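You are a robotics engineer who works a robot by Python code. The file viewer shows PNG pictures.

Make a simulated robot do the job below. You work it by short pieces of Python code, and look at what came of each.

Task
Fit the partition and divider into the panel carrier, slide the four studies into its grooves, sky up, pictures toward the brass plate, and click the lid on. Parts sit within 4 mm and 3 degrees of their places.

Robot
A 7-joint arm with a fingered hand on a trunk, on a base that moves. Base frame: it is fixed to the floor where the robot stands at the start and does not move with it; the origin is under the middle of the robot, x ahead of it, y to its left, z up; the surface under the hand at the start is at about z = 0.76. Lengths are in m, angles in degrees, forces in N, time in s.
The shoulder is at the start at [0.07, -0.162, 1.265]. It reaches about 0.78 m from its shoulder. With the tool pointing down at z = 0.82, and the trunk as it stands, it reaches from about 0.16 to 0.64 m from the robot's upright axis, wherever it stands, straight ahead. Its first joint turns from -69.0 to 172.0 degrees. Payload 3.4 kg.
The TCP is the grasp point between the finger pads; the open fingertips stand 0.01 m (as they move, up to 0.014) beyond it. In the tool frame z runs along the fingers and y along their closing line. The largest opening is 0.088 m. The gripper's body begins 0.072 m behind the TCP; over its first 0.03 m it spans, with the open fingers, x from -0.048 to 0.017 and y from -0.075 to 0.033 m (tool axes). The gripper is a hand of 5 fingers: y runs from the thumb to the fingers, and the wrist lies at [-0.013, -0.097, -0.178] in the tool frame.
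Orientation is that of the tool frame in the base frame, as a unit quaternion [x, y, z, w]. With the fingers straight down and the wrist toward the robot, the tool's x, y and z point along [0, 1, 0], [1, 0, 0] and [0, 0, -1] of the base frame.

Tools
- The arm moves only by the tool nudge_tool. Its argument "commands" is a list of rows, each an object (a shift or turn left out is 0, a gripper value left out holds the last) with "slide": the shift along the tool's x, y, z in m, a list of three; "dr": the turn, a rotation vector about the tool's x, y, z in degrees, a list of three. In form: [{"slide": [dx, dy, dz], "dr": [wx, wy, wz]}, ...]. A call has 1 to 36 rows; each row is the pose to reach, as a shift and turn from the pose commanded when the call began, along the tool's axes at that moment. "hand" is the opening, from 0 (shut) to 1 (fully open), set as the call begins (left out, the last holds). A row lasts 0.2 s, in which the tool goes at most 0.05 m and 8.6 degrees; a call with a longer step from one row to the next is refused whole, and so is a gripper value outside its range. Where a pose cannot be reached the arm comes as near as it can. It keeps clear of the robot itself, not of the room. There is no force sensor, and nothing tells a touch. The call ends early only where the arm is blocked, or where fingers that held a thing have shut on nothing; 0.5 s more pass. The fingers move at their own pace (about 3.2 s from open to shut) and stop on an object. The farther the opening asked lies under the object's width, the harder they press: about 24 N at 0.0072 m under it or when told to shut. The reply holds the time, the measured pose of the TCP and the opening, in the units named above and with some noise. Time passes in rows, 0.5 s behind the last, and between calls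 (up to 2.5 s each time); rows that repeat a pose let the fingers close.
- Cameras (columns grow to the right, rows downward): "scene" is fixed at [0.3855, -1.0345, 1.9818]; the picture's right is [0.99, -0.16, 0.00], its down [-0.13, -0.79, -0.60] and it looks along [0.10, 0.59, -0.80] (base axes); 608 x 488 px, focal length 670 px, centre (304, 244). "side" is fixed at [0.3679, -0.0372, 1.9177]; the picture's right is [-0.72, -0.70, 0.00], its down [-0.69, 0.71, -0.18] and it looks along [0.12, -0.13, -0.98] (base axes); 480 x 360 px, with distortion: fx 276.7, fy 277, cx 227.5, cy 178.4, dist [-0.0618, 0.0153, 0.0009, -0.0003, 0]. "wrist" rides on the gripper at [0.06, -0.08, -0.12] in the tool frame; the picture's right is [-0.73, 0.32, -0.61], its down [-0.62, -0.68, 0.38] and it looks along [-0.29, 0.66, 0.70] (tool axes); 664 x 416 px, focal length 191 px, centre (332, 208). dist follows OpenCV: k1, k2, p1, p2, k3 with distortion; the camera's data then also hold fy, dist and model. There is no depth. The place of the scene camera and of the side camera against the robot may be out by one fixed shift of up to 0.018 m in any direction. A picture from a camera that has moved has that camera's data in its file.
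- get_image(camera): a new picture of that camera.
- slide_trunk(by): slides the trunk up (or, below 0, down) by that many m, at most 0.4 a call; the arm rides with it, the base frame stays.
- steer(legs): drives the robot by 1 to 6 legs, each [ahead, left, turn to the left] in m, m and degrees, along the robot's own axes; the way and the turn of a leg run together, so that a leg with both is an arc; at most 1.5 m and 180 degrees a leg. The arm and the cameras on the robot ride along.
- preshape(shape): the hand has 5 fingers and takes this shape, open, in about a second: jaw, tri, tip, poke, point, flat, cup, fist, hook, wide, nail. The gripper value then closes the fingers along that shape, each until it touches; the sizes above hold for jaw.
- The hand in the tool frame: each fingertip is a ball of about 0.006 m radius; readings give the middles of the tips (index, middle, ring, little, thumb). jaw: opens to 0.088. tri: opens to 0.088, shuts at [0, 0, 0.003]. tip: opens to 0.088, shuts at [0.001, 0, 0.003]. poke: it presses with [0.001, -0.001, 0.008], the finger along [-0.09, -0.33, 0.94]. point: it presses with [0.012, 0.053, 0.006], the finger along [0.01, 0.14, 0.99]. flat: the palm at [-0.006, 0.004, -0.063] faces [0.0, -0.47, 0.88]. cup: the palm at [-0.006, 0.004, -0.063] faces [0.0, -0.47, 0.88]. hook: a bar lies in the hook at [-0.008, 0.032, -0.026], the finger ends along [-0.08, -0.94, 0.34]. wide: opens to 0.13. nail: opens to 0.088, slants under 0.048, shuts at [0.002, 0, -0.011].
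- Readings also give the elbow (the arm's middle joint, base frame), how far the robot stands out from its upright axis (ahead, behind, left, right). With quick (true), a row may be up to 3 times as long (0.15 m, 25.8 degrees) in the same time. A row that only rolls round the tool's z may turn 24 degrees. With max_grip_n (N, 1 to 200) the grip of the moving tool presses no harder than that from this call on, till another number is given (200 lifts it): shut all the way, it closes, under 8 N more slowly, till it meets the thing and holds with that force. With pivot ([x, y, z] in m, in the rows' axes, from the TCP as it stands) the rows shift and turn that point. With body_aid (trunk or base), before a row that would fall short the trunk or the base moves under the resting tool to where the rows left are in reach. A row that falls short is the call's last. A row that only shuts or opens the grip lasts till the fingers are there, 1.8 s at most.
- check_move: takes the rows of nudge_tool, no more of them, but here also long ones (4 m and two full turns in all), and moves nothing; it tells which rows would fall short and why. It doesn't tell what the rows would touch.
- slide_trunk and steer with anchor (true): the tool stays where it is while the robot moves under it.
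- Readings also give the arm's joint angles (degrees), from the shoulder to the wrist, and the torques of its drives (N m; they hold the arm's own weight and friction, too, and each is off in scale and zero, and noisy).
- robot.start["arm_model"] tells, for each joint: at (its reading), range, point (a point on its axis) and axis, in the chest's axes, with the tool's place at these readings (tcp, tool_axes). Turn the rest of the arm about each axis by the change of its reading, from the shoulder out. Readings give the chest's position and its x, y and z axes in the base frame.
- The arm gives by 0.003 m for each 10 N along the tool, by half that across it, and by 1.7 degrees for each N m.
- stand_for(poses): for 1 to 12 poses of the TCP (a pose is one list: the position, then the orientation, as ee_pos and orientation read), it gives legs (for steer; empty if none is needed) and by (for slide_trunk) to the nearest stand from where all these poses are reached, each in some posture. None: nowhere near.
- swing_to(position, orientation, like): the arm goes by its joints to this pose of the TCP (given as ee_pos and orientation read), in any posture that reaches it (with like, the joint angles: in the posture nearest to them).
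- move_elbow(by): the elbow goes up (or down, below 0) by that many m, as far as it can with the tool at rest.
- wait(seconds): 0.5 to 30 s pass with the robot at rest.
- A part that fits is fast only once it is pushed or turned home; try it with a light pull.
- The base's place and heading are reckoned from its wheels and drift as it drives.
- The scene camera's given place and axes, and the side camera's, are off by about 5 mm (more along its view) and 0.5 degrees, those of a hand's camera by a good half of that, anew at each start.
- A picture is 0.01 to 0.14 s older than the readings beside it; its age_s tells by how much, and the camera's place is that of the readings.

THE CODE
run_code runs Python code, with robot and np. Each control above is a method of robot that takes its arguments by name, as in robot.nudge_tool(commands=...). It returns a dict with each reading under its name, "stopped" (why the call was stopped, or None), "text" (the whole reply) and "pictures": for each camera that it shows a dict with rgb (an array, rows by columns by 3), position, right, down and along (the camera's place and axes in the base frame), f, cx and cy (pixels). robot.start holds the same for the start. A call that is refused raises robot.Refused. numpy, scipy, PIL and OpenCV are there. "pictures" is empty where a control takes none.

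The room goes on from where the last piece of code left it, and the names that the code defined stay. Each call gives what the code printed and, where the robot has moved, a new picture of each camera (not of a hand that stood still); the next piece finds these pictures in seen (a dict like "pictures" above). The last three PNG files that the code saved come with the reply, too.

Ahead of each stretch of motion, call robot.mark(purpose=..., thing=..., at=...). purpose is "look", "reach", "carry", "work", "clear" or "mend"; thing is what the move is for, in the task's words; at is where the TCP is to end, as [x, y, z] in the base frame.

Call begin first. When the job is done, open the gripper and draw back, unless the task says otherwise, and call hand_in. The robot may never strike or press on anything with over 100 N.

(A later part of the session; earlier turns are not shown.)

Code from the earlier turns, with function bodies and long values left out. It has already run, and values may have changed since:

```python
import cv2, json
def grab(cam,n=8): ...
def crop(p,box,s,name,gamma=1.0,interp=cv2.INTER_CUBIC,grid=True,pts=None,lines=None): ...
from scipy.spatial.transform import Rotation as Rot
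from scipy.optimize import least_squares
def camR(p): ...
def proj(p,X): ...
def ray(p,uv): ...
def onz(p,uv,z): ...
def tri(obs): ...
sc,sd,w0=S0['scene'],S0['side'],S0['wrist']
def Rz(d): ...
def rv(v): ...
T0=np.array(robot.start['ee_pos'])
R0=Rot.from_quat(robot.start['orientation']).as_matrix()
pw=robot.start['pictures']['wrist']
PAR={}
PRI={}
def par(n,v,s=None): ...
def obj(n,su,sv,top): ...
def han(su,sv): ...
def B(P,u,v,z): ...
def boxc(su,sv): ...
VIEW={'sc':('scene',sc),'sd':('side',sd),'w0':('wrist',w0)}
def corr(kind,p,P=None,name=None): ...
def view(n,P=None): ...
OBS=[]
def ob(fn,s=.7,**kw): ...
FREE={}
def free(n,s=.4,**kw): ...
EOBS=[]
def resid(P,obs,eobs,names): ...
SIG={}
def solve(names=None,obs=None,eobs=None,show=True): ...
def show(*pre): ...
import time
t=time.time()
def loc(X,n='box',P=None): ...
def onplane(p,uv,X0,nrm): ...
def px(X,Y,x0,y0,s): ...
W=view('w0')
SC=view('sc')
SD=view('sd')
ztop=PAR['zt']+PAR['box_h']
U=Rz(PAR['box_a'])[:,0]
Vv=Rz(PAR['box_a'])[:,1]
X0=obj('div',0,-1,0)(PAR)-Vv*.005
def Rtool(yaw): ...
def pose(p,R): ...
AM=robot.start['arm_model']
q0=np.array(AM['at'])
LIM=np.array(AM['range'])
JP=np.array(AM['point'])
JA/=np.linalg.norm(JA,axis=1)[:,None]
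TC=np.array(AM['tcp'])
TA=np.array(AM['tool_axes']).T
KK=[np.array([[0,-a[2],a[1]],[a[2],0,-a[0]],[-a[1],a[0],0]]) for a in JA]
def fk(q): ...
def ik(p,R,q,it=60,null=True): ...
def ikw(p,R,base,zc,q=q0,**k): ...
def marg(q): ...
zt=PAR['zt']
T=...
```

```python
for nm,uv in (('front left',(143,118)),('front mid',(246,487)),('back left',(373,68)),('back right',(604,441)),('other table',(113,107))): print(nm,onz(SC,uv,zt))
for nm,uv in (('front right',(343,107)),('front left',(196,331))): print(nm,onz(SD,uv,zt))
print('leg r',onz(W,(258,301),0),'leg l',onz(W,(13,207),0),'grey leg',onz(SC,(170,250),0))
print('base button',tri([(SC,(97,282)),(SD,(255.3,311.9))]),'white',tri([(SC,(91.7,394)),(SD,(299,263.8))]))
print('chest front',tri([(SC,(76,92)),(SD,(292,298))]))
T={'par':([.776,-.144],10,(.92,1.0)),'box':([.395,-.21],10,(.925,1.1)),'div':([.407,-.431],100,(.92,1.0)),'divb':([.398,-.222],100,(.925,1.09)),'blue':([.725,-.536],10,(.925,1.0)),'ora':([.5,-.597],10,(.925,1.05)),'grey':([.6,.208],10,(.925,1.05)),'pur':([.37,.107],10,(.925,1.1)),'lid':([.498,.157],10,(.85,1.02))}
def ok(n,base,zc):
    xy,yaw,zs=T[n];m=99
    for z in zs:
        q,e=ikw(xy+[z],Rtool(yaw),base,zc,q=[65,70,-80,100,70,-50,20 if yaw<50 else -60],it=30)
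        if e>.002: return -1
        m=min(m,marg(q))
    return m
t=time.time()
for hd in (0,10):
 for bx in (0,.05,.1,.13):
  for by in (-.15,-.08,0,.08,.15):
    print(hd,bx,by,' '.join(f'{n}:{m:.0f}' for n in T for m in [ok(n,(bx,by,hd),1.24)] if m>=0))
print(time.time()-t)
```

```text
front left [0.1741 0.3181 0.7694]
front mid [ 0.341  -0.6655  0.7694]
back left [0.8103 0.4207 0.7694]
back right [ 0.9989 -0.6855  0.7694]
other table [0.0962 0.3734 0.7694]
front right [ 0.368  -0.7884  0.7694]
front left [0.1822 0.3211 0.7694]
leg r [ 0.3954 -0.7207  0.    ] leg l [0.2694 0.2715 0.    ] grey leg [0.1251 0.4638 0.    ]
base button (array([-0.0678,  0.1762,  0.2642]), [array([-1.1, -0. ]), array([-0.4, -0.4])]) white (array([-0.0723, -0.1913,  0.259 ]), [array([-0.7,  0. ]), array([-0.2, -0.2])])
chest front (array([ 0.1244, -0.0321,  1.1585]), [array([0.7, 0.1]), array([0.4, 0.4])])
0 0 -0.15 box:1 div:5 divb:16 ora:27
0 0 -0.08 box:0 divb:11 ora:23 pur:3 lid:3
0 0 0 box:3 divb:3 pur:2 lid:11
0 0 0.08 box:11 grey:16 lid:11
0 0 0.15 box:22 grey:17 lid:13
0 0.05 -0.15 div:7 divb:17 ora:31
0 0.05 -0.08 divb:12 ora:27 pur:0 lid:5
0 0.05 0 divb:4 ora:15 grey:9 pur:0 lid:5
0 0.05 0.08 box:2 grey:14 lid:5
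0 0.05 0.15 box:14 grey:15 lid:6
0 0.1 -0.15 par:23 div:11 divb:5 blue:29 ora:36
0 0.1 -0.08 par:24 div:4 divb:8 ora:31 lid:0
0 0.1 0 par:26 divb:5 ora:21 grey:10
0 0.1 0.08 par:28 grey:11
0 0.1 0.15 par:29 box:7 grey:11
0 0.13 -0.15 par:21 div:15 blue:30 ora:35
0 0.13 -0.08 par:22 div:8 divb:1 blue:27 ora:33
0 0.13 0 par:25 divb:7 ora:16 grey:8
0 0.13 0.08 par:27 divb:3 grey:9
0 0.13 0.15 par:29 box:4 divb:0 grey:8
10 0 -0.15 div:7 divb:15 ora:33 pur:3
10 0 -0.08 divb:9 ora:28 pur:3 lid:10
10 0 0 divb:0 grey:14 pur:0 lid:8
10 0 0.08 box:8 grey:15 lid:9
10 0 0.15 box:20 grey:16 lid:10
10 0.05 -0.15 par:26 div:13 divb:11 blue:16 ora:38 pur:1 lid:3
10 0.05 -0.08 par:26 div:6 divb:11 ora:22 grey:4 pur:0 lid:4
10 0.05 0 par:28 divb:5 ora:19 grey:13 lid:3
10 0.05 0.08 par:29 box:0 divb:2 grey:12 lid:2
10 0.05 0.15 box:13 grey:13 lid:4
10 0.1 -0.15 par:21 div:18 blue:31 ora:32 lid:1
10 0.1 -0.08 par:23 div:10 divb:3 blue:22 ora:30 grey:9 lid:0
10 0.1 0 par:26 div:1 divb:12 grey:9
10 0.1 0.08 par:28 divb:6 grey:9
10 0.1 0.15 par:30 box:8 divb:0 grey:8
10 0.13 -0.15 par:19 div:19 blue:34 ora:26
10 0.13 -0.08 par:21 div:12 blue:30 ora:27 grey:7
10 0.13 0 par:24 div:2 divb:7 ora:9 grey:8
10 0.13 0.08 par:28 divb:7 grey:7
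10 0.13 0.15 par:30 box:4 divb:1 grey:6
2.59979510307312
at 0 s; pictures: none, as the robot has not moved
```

```python
def ok(n,base,zc):
    xy,yaw,zs=T[n];m=99
    for z in zs:
        q,e=ikw(xy+[z],Rtool(yaw),base,zc,q=[55,70,-80,100,60,-50,20 if yaw<50 else -60],it=40)
        if e>.002: return -1
        m=min(m,marg(q))
    return m
t=time.time()
res=[]
for hd in (0,10,20,30):
 for bx in (0,.03,.06,.09):
  for by in (-.2,-.15,-.1,-.05,0):
    o={}
    for n in T:
        o[n]=max((ok(n,(bx,by,hd),zc),zc) for zc in (1.12,1.2,1.28,1.36,1.44))
    res.append((min(v[0] for v in o.values()),sum(min(v[0],15) for v in o.values()),hd,bx,by,o))
res.sort(key=lambda r:(-r[0],-r[1]))
for r in res[:16]: print(r[2:5],' '.join(f'{n}:{m:.0f}@{z}' for n,(m,z) in r[5].items()))
print(time.time()-t)
```

```text
(30, 0.03, -0.15) par:28@1.28 box:-1@1.44 div:18@1.28 divb:19@1.44 blue:24@1.2 ora:37@1.44 grey:9@1.2 pur:7@1.12 lid:8@1.12
(20, 0.06, -0.1) par:27@1.28 box:-1@1.44 div:15@1.28 divb:18@1.44 blue:11@1.12 ora:29@1.28 grey:11@1.28 pur:9@1.12 lid:8@1.12
(20, 0.09, -0.1) par:32@1.36 box:-1@1.44 div:16@1.28 divb:13@1.44 blue:25@1.2 ora:37@1.36 grey:10@1.28 pur:8@1.12 lid:7@1.12
(30, 0.06, -0.15) par:34@1.36 box:-1@1.44 div:19@1.28 divb:13@1.44 blue:32@1.28 ora:27@1.36 grey:10@1.28 pur:7@1.12 lid:8@1.12
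(30, 0.06, -0.1) par:36@1.36 box:-1@1.44 div:12@1.28 divb:17@1.44 blue:15@1.2 ora:36@1.36 grey:11@1.36 pur:7@1.12 lid:7@1.12
(20, 0.06, -0.15) par:26@1.28 box:-1@1.44 div:22@1.28 divb:16@1.44 blue:29@1.28 ora:49@1.44 grey:2@1.2 pur:8@1.12 lid:8@1.12
(30, 0.09, -0.1) par:34@1.36 box:-1@1.44 div:13@1.28 divb:11@1.44 blue:23@1.2 ora:25@1.28 grey:10@1.2 pur:7@1.12 lid:6@1.12
(20, 0, -0.1) par:18@1.12 box:2@1.44 div:17@1.36 divb:31@1.44 blue:-1@1.44 ora:25@1.36 grey:10@1.2 pur:10@1.12 lid:10@1.28
(20, 0.03, -0.15) par:22@1.2 box:-1@1.44 div:24@1.36 divb:22@1.44 blue:20@1.2 ora:42@1.44 grey:-1@1.44 pur:9@1.12 lid:9@1.28
(30, 0.09, -0.15) par:30@1.36 box:-1@1.44 div:19@1.28 divb:8@1.44 blue:36@1.2 ora:20@1.28 grey:9@1.28 pur:7@1.12 lid:7@1.12
(30, 0, -0.2) par:23@1.2 box:-1@1.44 div:22@1.28 divb:23@1.44 blue:24@1.2 ora:49@1.44 grey:-1@1.44 pur:7@1.12 lid:9@1.28
(10, 0.09, -0.1) par:28@1.36 box:-1@1.44 div:27@1.36 divb:16@1.44 blue:22@1.2 ora:37@1.36 grey:4@1.2 pur:3@1.12 lid:7@1.12
(20, 0.09, -0.15) par:30@1.36 box:-1@1.44 div:24@1.28 divb:10@1.44 blue:40@1.28 ora:47@1.44 grey:7@1.2 pur:5@1.12 lid:7@1.12
(30, 0.03, -0.2) par:27@1.28 box:-1@1.44 div:25@1.28 divb:17@1.44 blue:34@1.28 ora:20@1.28 grey:-1@1.44 pur:6@1.12 lid:8@1.28
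(10, 0.06, -0.05) par:29@1.28 box:-1@1.44 div:14@1.36 divb:25@1.44 blue:-1@1.44 ora:21@1.2 grey:12@1.2 pur:9@1.12 lid:9@1.12
(20, 0.03, -0.1) par:29@1.28 box:-1@1.44 div:19@1.36 divb:24@1.44 blue:-1@1.44 ora:25@1.2 grey:11@1.2 pur:9@1.12 lid:9@1.12
36.966193199157715
at 0 s; pictures: none, as the robot has not moved
```

```python
T['box2']=([.417,-.207],10,(.925,1.1));T['box4']=([.46,-.2],10,(.93,1.1))
t=time.time()
res=[]
for hd in (-15,0,10,20):
 for bx in (-.1,-.06,-.03,0,.03):
  for by in (-.2,-.15,-.1,-.05,0,.05,.1):
    o={}
    for n in T:
        o[n]=max((ok(n,(bx,by,hd),zc),zc) for zc in (1.17,1.265,1.35,1.44))
    res.append((0,sum(min(v[0],12)+(5 if v[0]>3 else 0) for v in o.values()),hd,bx,by,o))
res.sort(key=lambda r:(-r[0],-r[1]))
for r in res[:14]: print(r[2:5],' '.join(f'{n}:{m:.0f}@{z}' for n,(m,z) in r[5].items() if m>=0))
print()
for r in [r for r in res if r[5]['par'][0]>5 and r[5]['box2'][0]>8][:10]: print(r[2:5],' '.join(f'{n}:{m:.0f}@{z}' for n,(m,z) in r[5].items() if m>=0))
print(time.time()-t)
```

```text
(20, 0, -0.05) par:22@1.17 box:4@1.44 div:7@1.35 divb:33@1.44 ora:26@1.265 grey:14@1.265 pur:5@1.17 lid:9@1.17 box2:7@1.44 box4:15@1.44
(20, 0, -0.1) par:22@1.17 box:2@1.44 div:19@1.35 divb:31@1.44 ora:29@1.35 grey:10@1.17 pur:7@1.17 lid:10@1.265 box2:6@1.44 box4:14@1.44
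(10, 0.03, -0.05) par:22@1.17 box:2@1.44 div:9@1.35 divb:31@1.44 ora:30@1.265 grey:11@1.17 pur:6@1.17 lid:8@1.17 box2:5@1.44 box4:13@1.44
(10, 0, -0.05) box:7@1.44 div:5@1.35 divb:26@1.44 ora:27@1.265 grey:8@1.17 pur:7@1.17 lid:11@1.265 box2:11@1.44 box4:19@1.44
(10, -0.03, -0.1) box:11@1.44 div:8@1.35 divb:25@1.44 ora:30@1.265 pur:9@1.17 lid:12@1.17 box2:13@1.44 box4:16@1.44
(20, -0.06, -0.15) box:8@1.44 div:13@1.35 divb:29@1.44 ora:34@1.35 pur:9@1.17 lid:11@1.17 box2:11@1.44 box4:15@1.44
(20, -0.03, -0.05) box:9@1.44 div:1@1.35 divb:28@1.44 ora:10@1.265 grey:14@1.265 pur:6@1.17 lid:11@1.265 box2:13@1.44 box4:21@1.44
(20, -0.06, -0.1) box:13@1.44 div:5@1.35 divb:28@1.44 ora:32@1.265 pur:8@1.17 lid:13@1.265 box2:17@1.44 box4:21@1.44
(10, -0.06, -0.1) box:14@1.44 div:4@1.35 divb:22@1.44 ora:26@1.265 pur:10@1.17 lid:12@1.17 box2:16@1.44 box4:19@1.44
(20, -0.03, -0.1) box:7@1.44 div:11@1.35 divb:33@1.44 ora:19@1.17 pur:8@1.17 lid:12@1.265 box2:11@1.44 box4:19@1.44
(20, 0.03, -0.05) par:29@1.265 div:16@1.35 divb:29@1.44 ora:15@1.17 grey:13@1.35 pur:5@1.17 lid:7@1.17 box2:2@1.44 box4:9@1.44
(20, 0.03, -0.1) par:28@1.265 div:16@1.35 divb:24@1.44 ora:27@1.35 grey:11@1.265 pur:6@1.17 lid:8@1.17 box2:1@1.44 box4:8@1.44
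(10, 0, -0.1) box:6@1.44 div:12@1.35 divb:28@1.44 ora:38@1.35 pur:8@1.17 lid:11@1.265 box2:9@1.44 box4:13@1.44
(10, 0.03, -0.1) par:22@1.17 box:1@1.44 div:17@1.35 divb:28@1.44 ora:34@1.35 pur:7@1.17 lid:9@1.265 box2:5@1.44 box4:10@1.44

(10, 0.03, 0) par:22@1.17 box:5@1.44 divb:28@1.44 ora:2@1.17 grey:14@1.265 pur:4@1.17 lid:8@1.17 box2:8@1.44 box4:15@1.44
(10, 0.03, 0.05) par:23@1.17 box:10@1.44 divb:22@1.44 grey:15@1.265 pur:1@1.17 lid:7@1.17 box2:13@1.44 box4:20@1.44
(20, 0, 0) par:23@1.17 box:8@1.44 divb:27@1.44 grey:15@1.35 pur:3@1.17 lid:8@1.17 box2:11@1.44 box4:18@1.44
(20, 0, 0.05) par:10@1.17 box:13@1.44 divb:20@1.44 grey:16@1.44 lid:8@1.44 box2:16@1.44 box4:23@1.44
(20, 0.03, 0.1) par:22@1.17 box:17@1.44 divb:16@1.44 grey:15@1.44 lid:5@1.44 box2:19@1.44 box4:24@1.44
(10, 0.03, 0.1) par:10@1.17 box:17@1.44 divb:15@1.44 grey:17@1.44 lid:7@1.44 box2:20@1.44 box4:26@1.44
(20, 0.03, 0.05) par:27@1.265 box:9@1.44 divb:24@1.44 grey:15@1.44 lid:4@1.17 box2:12@1.44 box4:18@1.44
60.5130774974823
at 0 s; pictures: none, as the robot has not moved
```

```python
CMD={'p':np.array([0.27,-0.44,1.084]),'R':Rtool(0)}
CMD['p']=T0.copy()
def row(p,R,C=None):
    C=C or CMD
    return {'slide':[float(x) for x in C['R'].T@(np.array(p)-C['p'])],'dr':[float(x) for x in np.degrees(Rot.from_matrix(C['R'].T@R).as_rotvec())]}
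CUR={'base':(0,0,0),'zc':1.265}
def emu(poses,base,zc):
    b0=CUR['base'];M=Rz(b0[2])@Rz(base[2]).T
    rows=[row(M@(np.array(p)-[base[0],base[1],zc])+[b0[0],b0[1],CUR['zc']],M@R) for p,R in poses]
    return robot.check_move(commands=rows)
parp=[([.6,-.25,1.05],Rtool(10)),([.776,-.144,1.0],Rtool(10)),([.776,-.144,.92],Rtool(10)),([.776,-.144,1.0],Rtool(10))]
boxp=[([.417,-.207,1.1],Rtool(10)),([.417,-.207,1.0],Rtool(10)),([.417,-.207,.915],Rtool(10))]
r=emu(parp,(0,0,0),1.265);print(r)
for base in ((.03,.03,20),(.03,0,10),(.08,-.05,10),(0,0,0),(-.05,-.08,10)):
    for zc in (1.2,1.265):
        print('PAR',base,zc,emu(parp,base,zc)['text'][:400].replace('\n',' | '))
    for zc in (1.265,1.35,1.44):
        print('BOX',base,zc,emu(boxp,base,zc)['text'][:400].replace('\n',' | '))
```

```text
, 20) 1.2 every row is in reach | fingertips at the last pose, as now bent (base frame): [[0.691, -0.422, 1.064], [0.69, -0.436, 1.063], [0.687, -0.449, 1.066], [0.683, -0.462, 1.082], [0.593, -0.409, 1.065]]
PAR (0.03, 0.03, 20) 1.265 every row is in reach | fingertips at the last pose, as now bent (base frame): [[0.691, -0.422, 0.999], [0.69, -0.436, 0.998], [0.687, -0.449, 1.001], [0.683, -0.462, 1.017], [0.593, -0.409, 1.0]]
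BOX (0.03, 0.03, 20) 1.265 would fall short: row 1, 2 (row 1: joint 4 at its end (1 is at the shoulder); short by 0.015 m and 2.0 degrees; another posture of the arm reaches the last pose; with body_aid the robot looks for a place from which the rows are in reach) | fingertips at the last pose, as now bent (base frame): [[0.332, -0.358, 0.914], [0.331, -0.372, 0.913], [0.328, -0.386, 0.916], [0.324, -0.398, 0.932], [0.234, -0
BOX (0.03, 0.03, 20) 1.35 would fall short: row 1 (row 1: joint 4 at its end (1 is at the shoulder); short by 0.005 m and 1.0 degrees; another posture of the arm reaches the last pose; with body_aid the robot looks for a place from which the rows are in reach) | fingertips at the last pose, as now bent (base frame): [[0.332, -0.358, 0.829], [0.331, -0.372, 0.828], [0.328, -0.386, 0.831], [0.324, -0.398, 0.847], [0.234, -0.34
BOX (0.03, 0.03, 20) 1.44 every row is in reach | fingertips at the last pose, as now bent (base frame): [[0.332, -0.358, 0.739], [0.331, -0.372, 0.738], [0.328, -0.386, 0.741], [0.324, -0.399, 0.757], [0.234, -0.346, 0.74]]
PAR (0.03, 0, 10) 1.2 every row is in reach | fingertips at the last pose, as now bent (base frame): [[0.759, -0.266, 1.063], [0.76, -0.28, 1.062], [0.76, -0.294, 1.065], [0.758, -0.307, 1.081], [0.66, -0.271, 1.064]]
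PAR (0.03, 0, 10) 1.265 would fall short: row 3 (row 3: the arm is stretched; short by 0.029 m and 0.0 degrees; another posture of the arm reaches the last pose; with body_aid the robot looks for a place from which the rows are in reach) | fingertips at the last pose, as now bent (base frame): [[0.759, -0.266, 0.998], [0.76, -0.28, 0.997], [0.76, -0.294, 1.0], [0.758, -0.307, 1.016], [0.66, -0.271, 0.999]]
BOX (0.03, 0, 10) 1.265 would fall short: row 1, 2 (row 1: joint 4 at its end (1 is at the shoulder); short by 0.059 m and 0.0 degrees; another posture of the arm reaches the last pose; with body_aid the robot looks for a place from which the rows are in reach) | fingertips at the last pose, as now bent (base frame): [[0.395, -0.266, 0.913], [0.396, -0.28, 0.912], [0.396, -0.294, 0.915], [0.394, -0.307, 0.931], [0.296, -0.
BOX (0.03, 0, 10) 1.35 would fall short: row 1 (row 1: joint 4 at its end (1 is at the shoulder); short by 0.049 m and 0.0 degrees; another posture of the arm reaches the last pose; with body_aid the robot looks for a place from which the rows are in reach) | fingertips at the last pose, as now bent (base frame): [[0.395, -0.266, 0.828], [0.396, -0.28, 0.827], [0.396, -0.294, 0.83], [0.394, -0.307, 0.846], [0.296, -0.271,
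BOX (0.03, 0, 10) 1.44 every row is in reach | fingertips at the last pose, as now bent (base frame): [[0.395, -0.266, 0.738], [0.396, -0.28, 0.737], [0.396, -0.294, 0.74], [0.394, -0.307, 0.756], [0.296, -0.271, 0.739]]
PAR (0.08, -0.05, 10) 1.2 every row is in reach | fingertips at the last pose, as now bent (base frame): [[0.719, -0.208, 1.063], [0.72, -0.222, 1.062], [0.72, -0.236, 1.065], [0.718, -0.249, 1.081], [0.62, -0.213, 1.064]]
PAR (0.08, -0.05, 10) 1.265 every row is in reach | fingertips at the last pose, as now bent (base frame): [[0.718, -0.208, 0.998], [0.72, -0.222, 0.997], [0.72, -0.236, 1.0], [0.718, -0.249, 1.016], [0.62, -0.213, 0.999]]
BOX (0.08, -0.05, 10) 1.265 would fall short: row 1, 2, 3 (row 1: joint 4 at its end (1 is at the shoulder); short by 0.142 m and 0.0 degrees; the last pose is in reach with the trunk moved by 0.05 m; with body_aid the robot looks for a place from which the rows are in reach) | fingertips at the last pose, as now bent (base frame): [[0.354, -0.208, 0.913], [0.355, -0.222, 0.912], [0.355, -0.236, 0.915], [0.353, -0.249, 0.931],
BOX (0.08, -0.05, 10) 1.35 would fall short: row 1, 2, 3 (row 1: joint 4 at its end (1 is at the shoulder); short by 0.146 m and 0.0 degrees; another posture of the arm reaches the last pose; with body_aid the robot looks for a place from which the rows are in reach) | fingertips at the last pose, as now bent (base frame): [[0.354, -0.208, 0.828], [0.355, -0.222, 0.827], [0.355, -0.236, 0.83], [0.353, -0.249, 0.846], [0.255, 
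BOX (0.08, -0.05, 10) 1.44 would fall short: row 1, 2 (row 1: joint 4 at its end (1 is at the shoulder); short by 0.152 m and 0.0 degrees; another posture of the arm reaches the last pose; with body_aid the robot looks for a place from which the rows are in reach) | fingertips at the last pose, as now bent (base frame): [[0.354, -0.208, 0.738], [0.355, -0.222, 0.737], [0.355, -0.236, 0.74], [0.353, -0.249, 0.756], [0.255, -0.
PAR (0, 0, 0) 1.2 would fall short: row 2, 3, 4 (row 2: the arm is stretched; short by 0.05 m and 0.0 degrees; no clear posture reaches the last pose from here; it does with the base 0.1 m ahead and 0.0 to the left; with body_aid the robot looks for a place from which the rows are in reach) | fingertips at the last pose, as now bent (base frame): [[0.824, -0.13, 1.063], [0.827, -0.144, 1.062], [0.83, -0.157, 1.065], 
PAR (0, 0, 0) 1.265 would fall short: row 2, 3, 4 (row 2: the arm is stretched; short by 0.056 m and 0.0 degrees; no clear posture reaches the last pose from here; it does with the base 0.1 m ahead and 0.0 to the left; with body_aid the robot looks for a place from which the rows are in reach) | fingertips at the last pose, as now bent (base frame): [[0.824, -0.13, 0.998], [0.827, -0.144, 0.997], [0.83, -0.157, 1.0], [
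BOX (0, 0, 0) 1.265 every row is in reach | fingertips at the last pose, as now bent (base frame): [[0.465, -0.193, 0.913], [0.468, -0.207, 0.912], [0.471, -0.22, 0.915], [0.471, -0.234, 0.931], [0.368, -0.215, 0.914]]
BOX (0, 0, 0) 1.35 every row is in reach | fingertips at the last pose, as now bent (base frame): [[0.465, -0.193, 0.828], [0.468, -0.207, 0.827], [0.471, -0.221, 0.83], [0.471, -0.234, 0.846], [0.368, -0.215, 0.829]]
BOX (0, 0, 0) 1.44 every row is in reach | fingertips at the last pose, as now bent (base frame): [[0.465, -0.193, 0.738], [0.468, -0.207, 0.737], [0.471, -0.221, 0.74], [0.471, -0.234, 0.756], [0.368, -0.215, 0.739]]
PAR (-0.05, -0.08, 10) 1.2 would fall short: row 2, 3, 4 (row 2: the arm is stretched; short by 0.077 m and 0.0 degrees; no clear posture reaches the last pose from here; it does with the base 0.2 m ahead and 0.0 to the left; with body_aid the robot looks for a place from which the rows are in reach) | fingertips at the last pose, as now bent (base frame): [[0.852, -0.201, 1.063], [0.853, -0.215, 1.062], [0.853, -0.229, 1.065
PAR (-0.05, -0.08, 10) 1.265 would fall short: row 2, 3, 4 (row 2: the arm is stretched; short by 0.081 m and 0.0 degrees; no clear posture reaches the last pose from here; it does with the base 0.2 m ahead and 0.0 to the left; with body_aid the robot looks for a place from which the rows are in reach) | fingertips at the last pose, as now bent (base frame): [[0.852, -0.201, 0.998], [0.853, -0.215, 0.997], [0.853, -0.229, 1.0],
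BOX (-0.05, -0.08, 10) 1.265 every row is in reach | fingertips at the last pose, as now bent (base frame): [[0.487, -0.201, 0.913], [0.488, -0.215, 0.912], [0.488, -0.229, 0.915], [0.486, -0.242, 0.931], [0.388, -0.206, 0.914]]
BOX (-0.05, -0.08, 10) 1.35 every row is in reach | fingertips at the last pose, as now bent (base frame): [[0.487, -0.201, 0.828], [0.488, -0.215, 0.827], [0.488, -0.229, 0.83], [0.486, -0.242, 0.846], [0.388, -0.206, 0.829]]
BOX (-0.05, -0.08, 10) 1.44 every row is in reach | fingertips at the last pose, as now bent (base frame): [[0.487, -0.201, 0.738], [0.488, -0.215, 0.737], [0.488, -0.229, 0.74], [0.486, -0.242, 0.756], [0.388, -0.206, 0.739]]
at 0 s; pictures: scene, wrist, side
```

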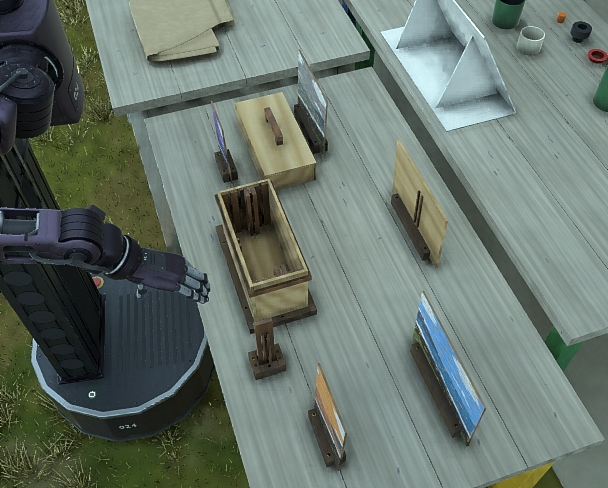

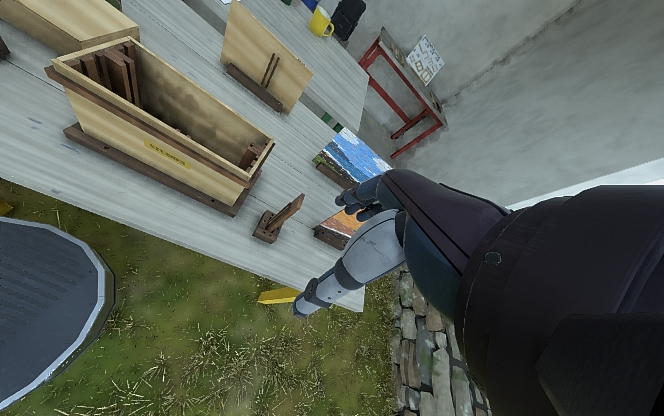

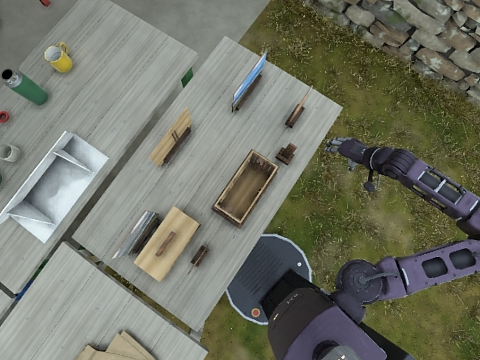

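```python
def Bw(u,v,z): 
    X=B(PAR,u,v,0);X[2]=z;return X
def short(r):
    t=r['text'].split('\n')[0]
    return 'ok' if 'every row' in t else t.replace('would fall short: ','').replace(' (1 is at the shoulder)','').split(' and ')[0][:80]
R10=Rtool(10);R100=Rtool(100)
seqs={'div':[(Bw(-.012,0,1.1),R10),(Bw(-.012,0,.92),R10),(Bw(-.012,0,.98),R10),([.407,-.431,.98],R100),([.407,-.431,.92],R100),([.407,-.431,1.08],R100),(Bw(-.033,-.013,1.08),R100),(Bw(-.033,-.013,.92),R100),(Bw(-.033,-.013,.99),R100),([.5,-.597,.99],R10)],
'ora':[([.5,-.597,.99],R10),([.5,-.597,.93],R10),([.5,-.597,1.1],R10),(Bw(-.033,.056,1.12),R10),(Bw(-.033,.056,.93),R10)],
'pur':[(Bw(-.033,.056,.99),R10),([.37,.107,.99],R10),([.37,.107,.93],R10),([.37,.107,1.13],R10),(Bw(-.033,-.069,1.13),R10),(Bw(-.033,-.069,.93),R10)]}
t=time.time()
for base in ((-.03,-.08,0),(-.03,-.14,0),(-.05,-.08,10),(-.05,-.13,10),(-.08,-.15,10),(-.08,-.13,20)):
    for zc in (1.2,1.265,1.35):
        print(base,zc,{n:short(emu(s,base,zc)) for n,s in seqs.items()})
print(time.time()-t)
```

```text
(-0.03, -0.08, 0) 1.2 {'div': 'ok', 'ora': 'ok', 'pur': 'row 1, 2, 3, 4, 5 (row 1: joint 4 at its end; short by 0.27 m'}
(-0.03, -0.08, 0) 1.265 {'div': 'ok', 'ora': 'ok', 'pur': 'row 1, 2, 3, 4, 5 (row 1: joint 4 at its end; short by 0.27 m'}
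(-0.03, -0.08, 0) 1.35 {'div': 'ok', 'ora': 'row 2 (row 2: the arm is stretched; short by 0.027 m', 'pur': 'row 1 (row 1: joint 4 at its end; short by 0.239 m'}
(-0.03, -0.14, 0) 1.2 {'div': 'row 1 (row 1: joint 4 at its end; short by 0.269 m', 'ora': 'ok', 'pur': 'row 1, 2, 3, 4, 5 (row 1: joint 4 at its end; short by 0.339 m'}
(-0.03, -0.14, 0) 1.265 {'div': 'row 1 (row 1: joint 4 at its end; short by 0.271 m', 'ora': 'ok', 'pur': 'row 1, 2, 3, 4, 5 (row 1: joint 4 at its end; short by 0.342 m'}
(-0.03, -0.14, 0) 1.35 {'div': 'row 1 (row 1: joint 4 at its end; short by 0.268 m', 'ora': 'ok', 'pur': 'row 1, 2, 3, 4, 5 (row 1: joint 4 at its end; short by 0.351 m'}
(-0.05, -0.08, 10) 1.2 {'div': 'ok', 'ora': 'ok', 'pur': 'row 1, 2 (row 1: joint 4 at its end; short by 0.186 m'}
(-0.05, -0.08, 10) 1.265 {'div': 'row 6 (row 6: joint 3, 6 at its end; short by 0.031 m', 'ora': 'ok', 'pur': 'row 1 (row 1: joint 4 at its end; short by 0.169 m'}
(-0.05, -0.08, 10) 1.35 {'div': 'ok', 'ora': 'row 2 (row 2: the arm is stretched; short by 0.04 m', 'pur': 'ok'}
(-0.05, -0.13, 10) 1.2 {'div': 'ok', 'ora': 'ok', 'pur': 'row 1, 2, 3, 4, 5 (row 1: joint 4 at its end; short by 0.247 m'}
(-0.05, -0.13, 10) 1.265 {'div': 'ok', 'ora': 'ok', 'pur': 'row 1, 2 (row 1: joint 4 at its end; short by 0.249 m'}
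(-0.05, -0.13, 10) 1.35 {'div': 'ok', 'ora': 'ok', 'pur': 'ok'}
(-0.08, -0.15, 10) 1.2 {'div': 'ok', 'ora': 'ok', 'pur': 'row 1 (row 1: joint 4 at its end; short by 0.246 m'}
(-0.08, -0.15, 10) 1.265 {'div': 'ok', 'ora': 'ok', 'pur': 'ok'}
(-0.08, -0.15, 10) 1.35 {'div': 'ok', 'ora': 'ok', 'pur': 'ok'}
(-0.08, -0.13, 20) 1.2 {'div': 'ok', 'ora': 'ok', 'pur': 'ok'}
(-0.08, -0.13, 20) 1.265 {'div': 'row 6, 7 (row 6: joint 6 at its end; short by 0.054 m', 'ora': 'ok', 'pur': 'ok'}
(-0.08, -0.13, 20) 1.35 {'div': 'ok', 'ora': 'ok', 'pur': 'ok'}
38.583582162857056
at 0 s; pictures: scene, wrist, side
```

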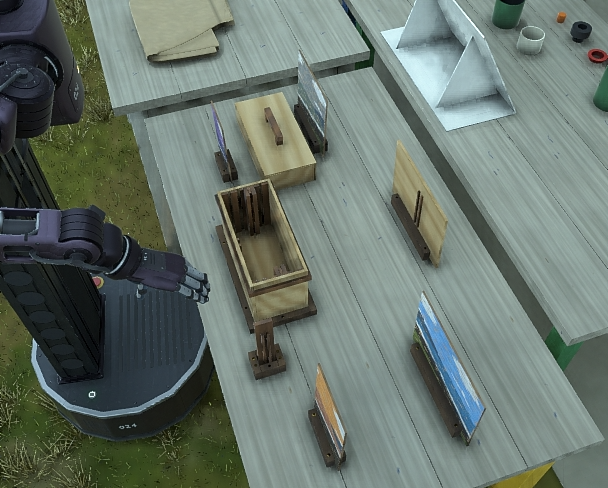

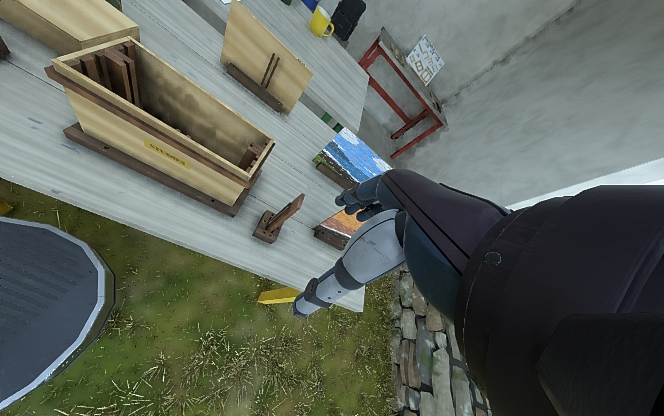

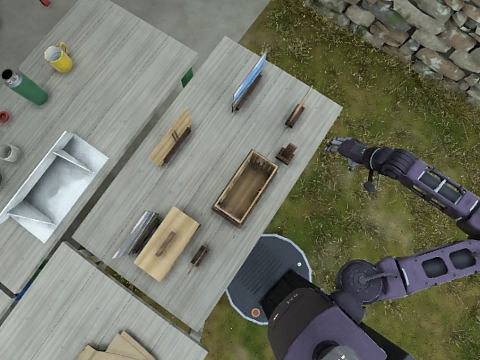

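```python
import re,ast
CT=np.array([.06,-.08,-.12]);CR=Rtool(0).T@camR(pw)
LAST=robot.start
def tcp_of(p):
    R=camR(p)@CR.T;return p['position']-R@CT,R
def sync():
    tips=np.array(LAST['fingertips']);A=[];Bq=[];rng=np.random.default_rng(1)
    for s in ([.8,0,0],[-.8,0,0],[0,.8,0],[0,0,-.8],[0,0,.8],[0,0,0]):
        s=np.array(s)+rng.uniform(-.002,.002,3)
        t=robot.check_move(commands=[{'slide':s.tolist()}])['text']
        F=np.array(ast.literal_eval(re.search(r'\(base frame\): (\[\[.*?\]\])',t).group(1)))
        A.append(tips+s);Bq.append(F)
    A=np.vstack(A);Bq=np.vstack(Bq);R=Rot.align_vectors(Bq-Bq.mean(0),A-A.mean(0))[0].as_matrix()
    p=Bq.mean(0)-R@A.mean(0)
    return p,R,np.abs(A@R.T+p-Bq).max()
def ang(R,yaw=10): return np.degrees(Rot.from_matrix(Rz(yaw).T@R@Rtool(0).T).as_rotvec())
p,R,e=sync();print('cmd',p,ang(R,0),e,'cam tcp',tcp_of(pw)[0])
def drive(x,y,h,**k):
    global LAST
    b=CUR['base'];d=Rz(b[2]).T@np.array([x-b[0],y-b[1],0]);th=h-b[2]
    d=Rz(-th/2)@d/np.sinc(np.radians(th)/2/np.pi)
    LAST=robot.steer(legs=[[float(d[0]),float(d[1]),float(th)]],**k)
    CUR['base']=tuple(LAST['robot x, y, heading']);CUR['zc']=LAST['chest position'][2]
    CMD['p'],CMD['R'],e=sync()
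    print(LAST['text'],'\ncmd',CMD['p'],ang(CMD['R']),e)
print(short(emu(parp[1:],(.1,-.118,10),1.265)))
robot.mark(purpose='reach',thing='partition',at=[.776,-.144,.921])
drive(.1,-.118,10)
w1=grab('wrist',10);p,R=tcp_of(w1);print(p,ang(R))
```

```text
cmd [ 0.2692 -0.44    1.0842] [-0.0385  0.      0.0228] 0.0013317015290308376 cam tcp [ 0.2693 -0.4407  1.084 ]
ok
t: 2.1
ee_pos: [0.4415, -0.5017, 1.0845]
orientation: [0.64, 0.768, 0.0, 0.0]
width: 0.0876
shape: jaw
fingertips: [[0.0059, 0.0493, 0.0017], [-0.009, 0.0496, 0.003], [-0.0228, 0.0502, 0.0008], [-0.036, 0.0482, -0.016], [-0.0003, -0.0498, 0.0013]]
joint angles: [68.8, 127.0, -82.2, 127.4, 93.7, -37.9, 1.1]
joint torques: [-1.92, 3.5, 4.19, -1.23, 0.1, 0.58, -0.02]
elbow: [0.0938, -0.5503, 1.3293]
trunk travel left (down, up): [-0.752, 0.188]
robot x, y, heading: [0.1002, -0.1153, 10.5]
stands out: [0.332, 0.261, 0.261, 0.506]
chest position: [0.0992, -0.1198, 1.2653]
chest axes: [[0.9837, 0.1798, 0.001], [-0.1798, 0.9837, 0.0021], [-0.0006, -0.0022, 1.0]] 
cmd [ 0.4431 -0.5012  1.0839] [ 0.0074 -0.0422  0.4   ] 0.001177145957817538
[ 0.4436 -0.5008  1.0832] [0.0816 0.046  0.4561]
at 2 s; pictures: scene, wrist, side
```

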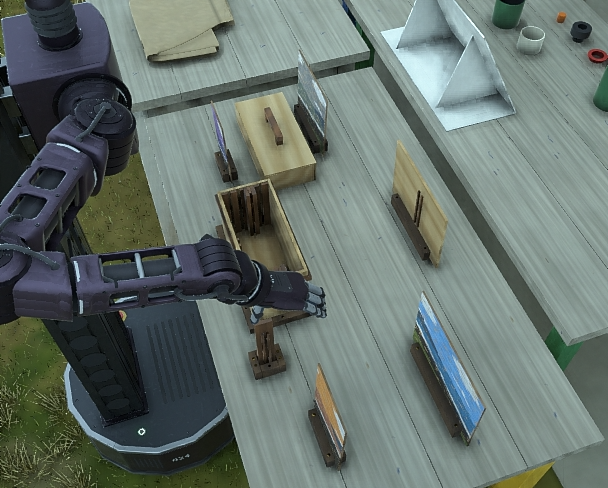

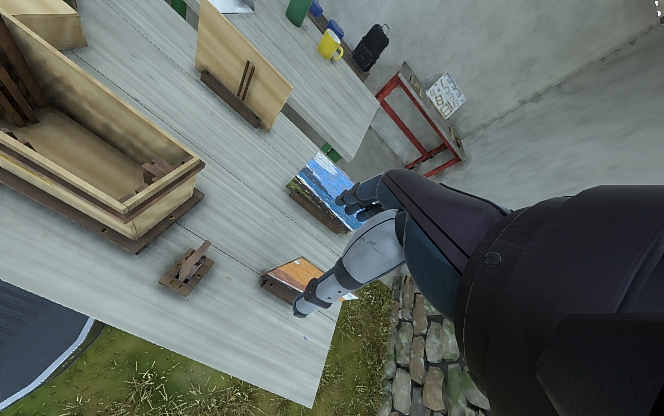

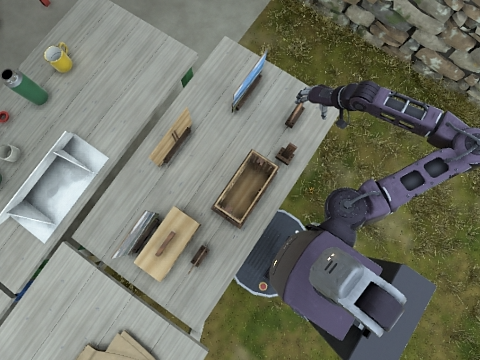

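```python
SG=np.array([[i,j,k] for i in (0,1) for j in (0,1) for k in (0,1)])
EDG=[(a,b) for a in range(8) for b in range(a+1,8) if np.abs(SG[a]-SG[b]).sum()==1]
for n,v,s in (('tw',.005,.001),('pw',.014,.004),('ph',.011,.003),('lw',.005,.002),('l1',.012,.004),('l2',.022,.004),('pd',.005,.002),('pz',.002,.002),('g1',-.0345,.003),('g2',-.0135,.003),('g3',.008,.003),('g4',.034,.003),('w1',.0075,.001),('w2',.009,.001),('mw',.0115,.002),('mv',.096,.003),('md',.006,.002),('rv',-.013,.003),('rg',.0105,.002),('rw',.004,.001),('rd',.004,.002),('fl',.004,.002)): par('c_'+n,v,s)
par('pr_v',-.013,.003);par('pr_g',.0105,.002);par('pr_z0',.03,.005);par('pr_z1',.133,.005)
par('dr_u',0,.002);par('dr_g',.0075,.001);par('dr_w',.004,.002);par('dr_d',.005,.002);par('dr_z',.133,.005)
par('han_b',.012,.004);par('rail_h',.022,.002);par('rail_w',.018,.004)
PARTS=['par','blue','ora','grey','pur','div','lid']
for n,l in (('par',.18),('blue',.18),('ora',.1),('grey',.15),('pur',.078)):
    par(n+'r_x',PAR[n+'_x'],.02);par(n+'r_y',PAR[n+'_y'],.02);par(n+'r_a',10,3);par(n+'r_l',l,.02);par(n+'r_g',.006 if n!='par' else .008,.001)
def cuboids(P,kind):
    # local boxes (name, lo, hi)
    o=[]
    def add(n,u,v,z): o.append((n,(min(u),min(v),z[0]),(max(u),max(v),z[1])))
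    if kind=='box':
        hu,hv,h=P['box_hu'],P['box_hv'],P['box_h'];c={k:P['c_'+k] for k in 'tw pw ph lw l1 l2 pd pz g1 g2 g3 g4 w1 w2 mw mv md rv rg rw rd fl'.split()}
        iu,iv=hu-c['tw'],hv-c['tw'];zp=(c['fl'],h-c['pz'])
        for s in (-1,1):
            add(f'wl{s}',(s*iu,s*hu),(-hv,hv),(0,h));add(f'we{s}',(-hu,hu),(s*iv,s*hv),(0,h))
            for nm,w,z in (('p',c['pw'],(0,c['ph'])),('l',c['lw'],(h-c['l2'],h-c['l1']))):
                add(f'{nm}l{s}',(s*hu,s*(hu+w)),(-hv-w,hv+w),z);add(f'{nm}e{s}',(-hu-w,hu+w),(s*hv,s*(hv+w)),z)
            e=[-iu,c['g1']-c['w1']/2,c['g1']+c['w1']/2,c['g2']-c['w2']/2,c['g2']+c['w2']/2,c['g4']-c['w1']/2,c['g4']+c['w1']/2,iu]
            for k in range(4): add(f'post{k}{s}',e[2*k:2*k+2],(s*iv,s*(iv-c['pd'])),zp)
            for t in (-1,1): add(f'mid{t}{s}',(c['g3']+t*c['w1']/2,c['g3']+t*c['mw']),(s*iv,s*c['mv']),zp)
            add(f'midc{s}',(c['g3']-c['w1']/2,c['g3']+c['w1']/2),(s*iv,s*(c['mv']+c['md'])),zp)
            add(f'rib{s}',(-iu,-iu+c['rd']),(c['rv']+s*c['rg']/2,c['rv']+s*(c['rg']/2+c['rw'])),zp)
        add('floor',(-iu,iu),(-iv,iv),(0,c['fl']))
    elif kind in PARTS:
        t,w,h=P[kind+'_t']/2,P[kind+'_w']/2,P[kind+'_h']
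        add('b',(-t,t),(-w,w),(0,h))
        if kind=='par':
            for s in (-1,1): add(f'rib{s}',(-t,-t-P['c_rd']),(P['pr_v']+s*P['pr_g']/2,P['pr_v']+s*(P['pr_g']/2+P['c_rw'])),(P['pr_z0'],P['pr_z1']))
        if kind=='div':
            for s in (-1,1):
                for k in (-1,1): add(f'rib{s}{k}',(P['dr_u']+k*P['dr_g']/2,P['dr_u']+k*(P['dr_g']/2+P['dr_w'])),(s*w,s*(w+P['dr_d'])),(0,P['dr_z']))
        if kind=='lid':
            add('han',(-P['han_t']/2,P['han_t']/2),(-P['han_w']/2,P['han_w']/2),(P['han_h']-P['han_b'],P['han_h']))
    else:
        for s in (-1,1): add(f'r{s}',(s*P[kind+'_g']/2,s*(P[kind+'_g']/2+P['rail_w'])),(-P[kind+'_l']/2,P[kind+'_l']/2),(0,P['rail_h']))
    return o
def rvq(v): return cv2.Rodrigues(np.radians(np.array(v,float)))[0]
def ipose(P,inst):
    R=Rz(P[inst+'_a'])
    if inst+'_ru' in P or inst+'_rv' in P: R=R@rvq([P.get(inst+'_ru',0),P.get(inst+'_rv',0),0])
    return np.array([P[inst+'_x'],P[inst+'_y'],P['zt']+P.get(inst+'_z',0)]),R
def kind_of(inst): return inst.split('.')[0]
def corners(P,inst):
    cs=cuboids(P,kind_of(inst));t,R=ipose(P,inst)
    lo=np.array([c[1] for c in cs]);hi=np.array([c[2] for c in cs])
    return (lo[:,None]+SG[None]*(hi-lo)[:,None])@R.T+t
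for n in ('par','blue','ora','grey','pur'): par(n+'_rv',0,.7)
STATIC=['box','parr','bluer','orar','greyr','purr']
STATE={n:n for n in PARTS}
STANDS={0:(0,0)};STAND=0
def newstand():
    global STAND
    k=STAND+1;STANDS[k]=CUR['base'][:2]
    for a,s in (('x',.006),('y',.006),('a',.7)): par(f'st{k}_{a}',PAR.get(f'st{STAND}_{a}',0),s)
    STAND=k
def drift(P,k):
    if k==0: return np.zeros(3),np.eye(3)
    c=np.r_[STANDS[k],0];R=Rz(P[f'st{k}_a']);return c+[P[f'st{k}_x'],P[f'st{k}_y'],0]-R@c,R
VW={}
def view(n,P=None):
    P=P or PAR;v=VW[n];k=v['kind'];q=dict(v['p']);R=v['R']
    pos=q['position']+R@np.array([P[f'{k}_t{a}'] for a in 'xyz']);R=R@rvq([P[f'{k}_r{a}'] for a in 'xyz'])
    if k=='wrist':
        pos=pos+np.array([P[f'{n}_d{a}'] for a in 'xyz']);R=R@rvq([P[f'{n}_e{a}'] for a in 'xyz'])
        t,D=drift(P,v['stand']);pos=D@pos+t;R=D@R
    q['position']=pos;q['right'],q['down'],q['along']=R.T;q['R']=R
    return q
_camR=camR
def camR(p):
    if 'R' in p: return p['R']
    R=np.array([p['right'],p['down'],p['along']]).T
    U_,_,Vt=np.linalg.svd(R); return U_@Vt
def robot_mask(kind,p,rd):
    m=np.zeros(p['rgb'].shape[:2],np.uint8);R=Rot.from_quat(rd['orientation']).as_matrix();T_=np.array(rd['ee_pos']);tips=np.array(rd['fingertips'])@R.T+T_
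    def caps(a,b,r):
        for s in np.linspace(0,1,14):
            X=np.array(a)*(1-s)+np.array(b)*s;d=(X-p['position'])@p['along']
            if d>.02:
                uv=proj(p,X)[0]
                if np.abs(uv).max()<3000: cv2.circle(m,tuple(int(x) for x in uv),int(r*p['f']/d*np.linalg.norm(X-p['position'])/d+3),1,-1)
    if kind=='wrist':
        cv2.fillPoly(m,[np.array([(370,176),(393,164),(420,168),(508,205),(560,184),(664,180),(664,416),(466,416),(450,330),(415,303),(398,266),(360,288),(335,260),(350,225)])],1)
        for t_ in tips[:4]: caps(t_,T_+R@[0,.03,-.06],.011)
        caps(tips[4],T_+R@[0,-.04,-.06],.011)
    else:
        ch=np.array(rd['chest position']);CA=np.array(rd['chest axes']).T;sh=ch+CA@[.07,-.16,0];wr=T_+R@[-.013,-.097,-.178]
        caps(sh,rd['elbow'],.075);caps(rd['elbow'],wr,.062);caps(wr,T_+R@[-.013,.01,-.07],.05);caps(ch+[0,0,.15],ch-[0,0,.2],.16)
        for t_ in tips[:4]: caps(t_,T_+R@[-.013,.035,-.04],.018)
        caps(tips[4],T_+R@[0,-.04,-.08],.016);caps(T_+R@CT,T_+R@[0,-.05,-.12],.022)
    return m
def addview(n,kind,p,rd,stand=None):
    VW[n]={'kind':kind,'p':p,'R':camR(p),'stand':STAND if stand is None else stand,'insts':STATIC+list(STATE.values()),'rd':rd}
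    if kind=='wrist':
        for a in 'xyz': par(f'{n}_d{a}',0,.0007);par(f'{n}_e{a}',0,.12)
    VW[n]['mask']=robot_mask(kind,p if kind=='wrist' else view(n),rd)
    VW[n]['im']=p['rgb'].astype(np.float32)
addview('sc','scene',sc,robot.start);addview('sd','side',sd,robot.start);addview('w0','wrist',w0,robot.start)
newstand();addview('w1','wrist',w1,LAST)
def vis_edges(n,only=None):
    v=VW[n];q=view(n);cam=q['position'];H,Wd=v['mask'].shape;allb=[];out=[]
    for inst in v['insts']:
        cs=cuboids(PAR,kind_of(inst));t,R=ipose(PAR,inst);allb.append((t,R,np.array([c[1] for c in cs]),np.array([c[2] for c in cs])))
    def inside(X):
        r=X[:,2]<PAR['zt']
        for t,R,lo,hi in allb:
            L=((X-t)@R)[:,None];r|=((L>lo)&(L<hi)).all(2).any(1)
        return r
    def hidden(X):
        r=np.zeros(len(X),bool)
        for t,R,lo,hi in allb:
            o=(cam-t)@R;d=((X-cam)@R)[:,None]+1e-12;a=(lo+5e-5-o)/d;b=(hi-5e-5-o)/d
            t0=np.minimum(a,b).max(2);t1=np.maximum(a,b).min(2);r|=((t0<t1)&(t0<1)&(t1>0)).any(1)
        return r
    for inst,(t,R,lo,hi) in zip(v['insts'],allb):
        Cn=corners(PAR,inst)
        for ci in range(len(Cn)):
            for a,b in EDG:
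                A,B_=Cn[ci,a],Cn[ci,b]
                if min((A-cam)@q['along'],(B_-cam)@q['along'])<.02: continue
                uv=proj(q,[A,B_]);L=np.linalg.norm(uv[1]-uv[0])
                if L<1.5 or uv[:,0].max()<0 or uv[:,1].max()<0 or uv[:,0].min()>Wd or uv[:,1].min()>H: continue
                N=int(min(max(L,3),200));s=(np.arange(N)+.5)/N;X=A+s[:,None]*(B_-A);uv=proj(q,X)
                ok_=(uv[:,0]>3)&(uv[:,1]>3)&(uv[:,0]<Wd-4)&(uv[:,1]<H-4)
                if not ok_.any(): continue
                X,uv,s=X[ok_],uv[ok_],s[ok_]
                ok_=(v['mask'][uv[:,1].astype(int),uv[:,0].astype(int)]==0)&~hidden(X)
                if not ok_.any(): continue
                X,uv,s=X[ok_],uv[ok_],s[ok_]
                ax=[k for k in range(3) if SG[a][k]==SG[b][k]];e1=R[:,ax[0]]*2e-4;e2=R[:,ax[1]]*2e-4
                cnt=sum(inside(X+i*e1+j*e2).astype(int) for i in (-1,1) for j in (-1,1));ok_=(cnt==1)|(cnt==3)
                if ok_.sum()<2: continue
                d=proj(q,X[ok_]+(B_-A)*1e-3)-uv[ok_];d/=np.linalg.norm(d,axis=1)[:,None]
                out.append(dict(inst=inst,ci=ci,a=a,b=b,s=s[ok_],uv=uv[ok_],n=np.c_[-d[:,1],d[:,0]],concave=(cnt[ok_]==3).mean()>.5))
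    return out
from scipy.ndimage import map_coordinates,gaussian_filter1d
from scipy.spatial import cKDTree
EM={}
def measure(n,rng=2.0,minsep=2.2,thr=7):
    v=VW[n];E=vis_edges(n);v['E']=E;im=v['im'];res=[]
    if not E: EM[n]=[];return
    AU=np.vstack([e['uv'] for e in E]);AN=np.vstack([e['n'] for e in E]);tree=cKDTree(AU)
    off=np.arange(-rng-1.5,rng+1.51,.25)
    for e in E:
        good=[]
        for uv,nn in zip(e['uv'],e['n']):
            idx=tree.query_ball_point(uv,minsep+.3);d=np.abs((AU[idx]-uv)@nn)
            good.append(not ((d>.35)&(d<minsep)&(np.abs(AN[idx]@nn)>.8)).any())
        I=np.where(good)[0]
        if len(I)<4: continue
        for ch in np.array_split(I,int(np.clip(len(I)//12,1,6))):
            Pn=e['uv'][ch][:,None]+off[None,:,None]*e['n'][ch][:,None]
            pr=np.stack([map_coordinates(im[...,c],[Pn[...,1],Pn[...,0]],order=1,mode='nearest') for c in range(3)],-1)
            g=gaussian_filter1d(pr,1.5,axis=1,order=1,mode='nearest')*4
            g=np.linalg.norm(gaussian_filter1d(g,2,axis=0),axis=2).mean(0)/1.732
            pk=[i for i in range(1,len(off)-1) if g[i]>=g[i-1] and g[i]>g[i+1] and abs(off[i])<=rng and g[i]>thr]
            if not pk: continue
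            i=max(pk,key=lambda i:g[i]*np.exp(-.5*(off[i]/rng)**2))
            o=off[i]+.125*(g[i-1]-g[i+1])/(g[i-1]-2*g[i]+g[i+1]);m=ch[len(ch)//2]
            sg=np.sqrt(.2**2+(2.5/g[i])**2+.5/len(ch))*(1.6 if e['concave'] else 1)
            res.append((e['inst'],e['ci'],e['a'],e['b'],e['s'][m],e['uv'][m]+o*e['n'][m],e['n'][m],sg))
    EM[n]=res
def fit(names=None,views=None,show=True,nfev=12,pw_=1.):
    views=views or list(VW);names=list(names or PAR)
    pack={}
    for n in views:
        for inst in set(r[0] for r in EM.get(n,[])):
            rr=[r for r in EM[n] if r[0]==inst];pack[n,inst]=[np.array([r[k] for r in rr]) for k in range(1,8)]
    obs=[o for o in OBS if o[0] in views];pn=[n for n in names if n in PRI];pm=np.array([PRI[n] for n in pn]).reshape(-1,2)
    class Tr(dict):
        def __getitem__(s,k): s.u.add(k);return dict.__getitem__(s,k)
        def get(s,k,d=None): s.u.add(k);return dict.get(s,k,d)
    def deps(f):
        P=Tr(PAR);P.u=set();f(P);return P.u
    dv={n:deps(lambda P:view(n,P)) for n in views};di={i:deps(lambda P:corners(P,i)) for i in set(k[1] for k in pack)};do=[deps(o[1]) for o in obs]
    def eb(k,V,Cn):
        ci,a,b,s,uv,nn,sg=pack[k];C_=Cn[k[1]];X=C_[ci,a]*(1-s[:,None])+C_[ci,b]*s[:,None]
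        return ((proj(V[k[0]],X)-uv)*nn).sum(1)/sg
    def pb(o,V,P): return (proj(V[o[0]],o[1](P))[0]-o[2])/o[3]*pw_
    for it in range(nfev):
        P=dict(PAR);V={n:view(n,P) for n in views};Cn={i:corners(P,i) for i in di}
        blocks=[eb(k,V,Cn) for k in pack]+[pb(o,V,P) for o in obs];st=np.cumsum([0]+[len(b) for b in blocks]);r=np.concatenate(blocks)
        J=np.zeros((len(r),len(names)))
        for j,nm in enumerate(names):
            h=1e-6;P[nm]+=h
            V2={n:(view(n,P) if nm in dv[n] else V[n]) for n in views};C2={i:(corners(P,i) if nm in di[i] else Cn[i]) for i in di}
            for bi,k in enumerate(pack):
                if nm in dv[k[0]] or nm in di[k[1]]: J[st[bi]:st[bi+1],j]=(eb(k,V2,C2)-blocks[bi])/h
            for oi,o in enumerate(obs):
                bi=len(pack)+oi
                if nm in dv[o[0]] or nm in do[oi]: J[st[bi]:st[bi+1],j]=(pb(o,V2,P)-blocks[bi])/h
            P[nm]=PAR[nm]
        pwt=np.array([1/PRI[n][1]**2 if n in PRI else 1e-2 for n in names]);pr=np.array([PAR[n]-PRI[n][0] if n in PRI else 0 for n in names])
        dx=np.zeros(len(names))
        for k in range(12):
            w=1/(1+((r+J@dx)/(2 if (k>3 or it>0) else 8))**2);Hh=(J.T*w)@J+np.diag(pwt);dx=-np.linalg.solve(Hh,(J.T*w)@r+pwt*pr)
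        for n,d in zip(names,dx): PAR[n]+=float(d)
        cov=np.linalg.inv(Hh);sg=np.sqrt(np.diag(cov))
        if np.abs(dx/sg).max()<.1: break
    SIG.update(zip(names,sg));fit.cov=(names,cov)
    if show: print('it',it,'n',len(r),'med',round(np.median(np.abs(r)),2),'out',round((np.abs(r)>3).mean(),3))
def overlay(n,box,s,name,gamma=.7,meas=True,only=None):
    E=vis_edges(n);L=[]
    for e in E:
        if only and e['inst'] not in only: continue
        uv=e['uv'];br=np.where(np.linalg.norm(np.diff(uv,axis=0),axis=1)>4)[0]
        for seg in np.split(uv,br+1): L.append((seg[0],seg[-1],(255,0,0) if e['inst'] in STATIC else (255,0,255)))
    if meas:
        for r in EM.get(n,[]):
            t=np.array([r[6][1],-r[6][0]]);L.append((r[5]-t*.8,r[5]+t*.8,(0,255,0)))
    crop(VW[n]['p'],box,s,name,gamma,lines=L)
overlay('w1',(0,0,380,330),3,'a.png')
crop(w1,(100,130,310,310),6,'b.png',.7)
crop(w1,(180,0,350,200),6,'c.png',.7)
```

```text
at 2 s; pictures: a.png, b.png, c.png
```

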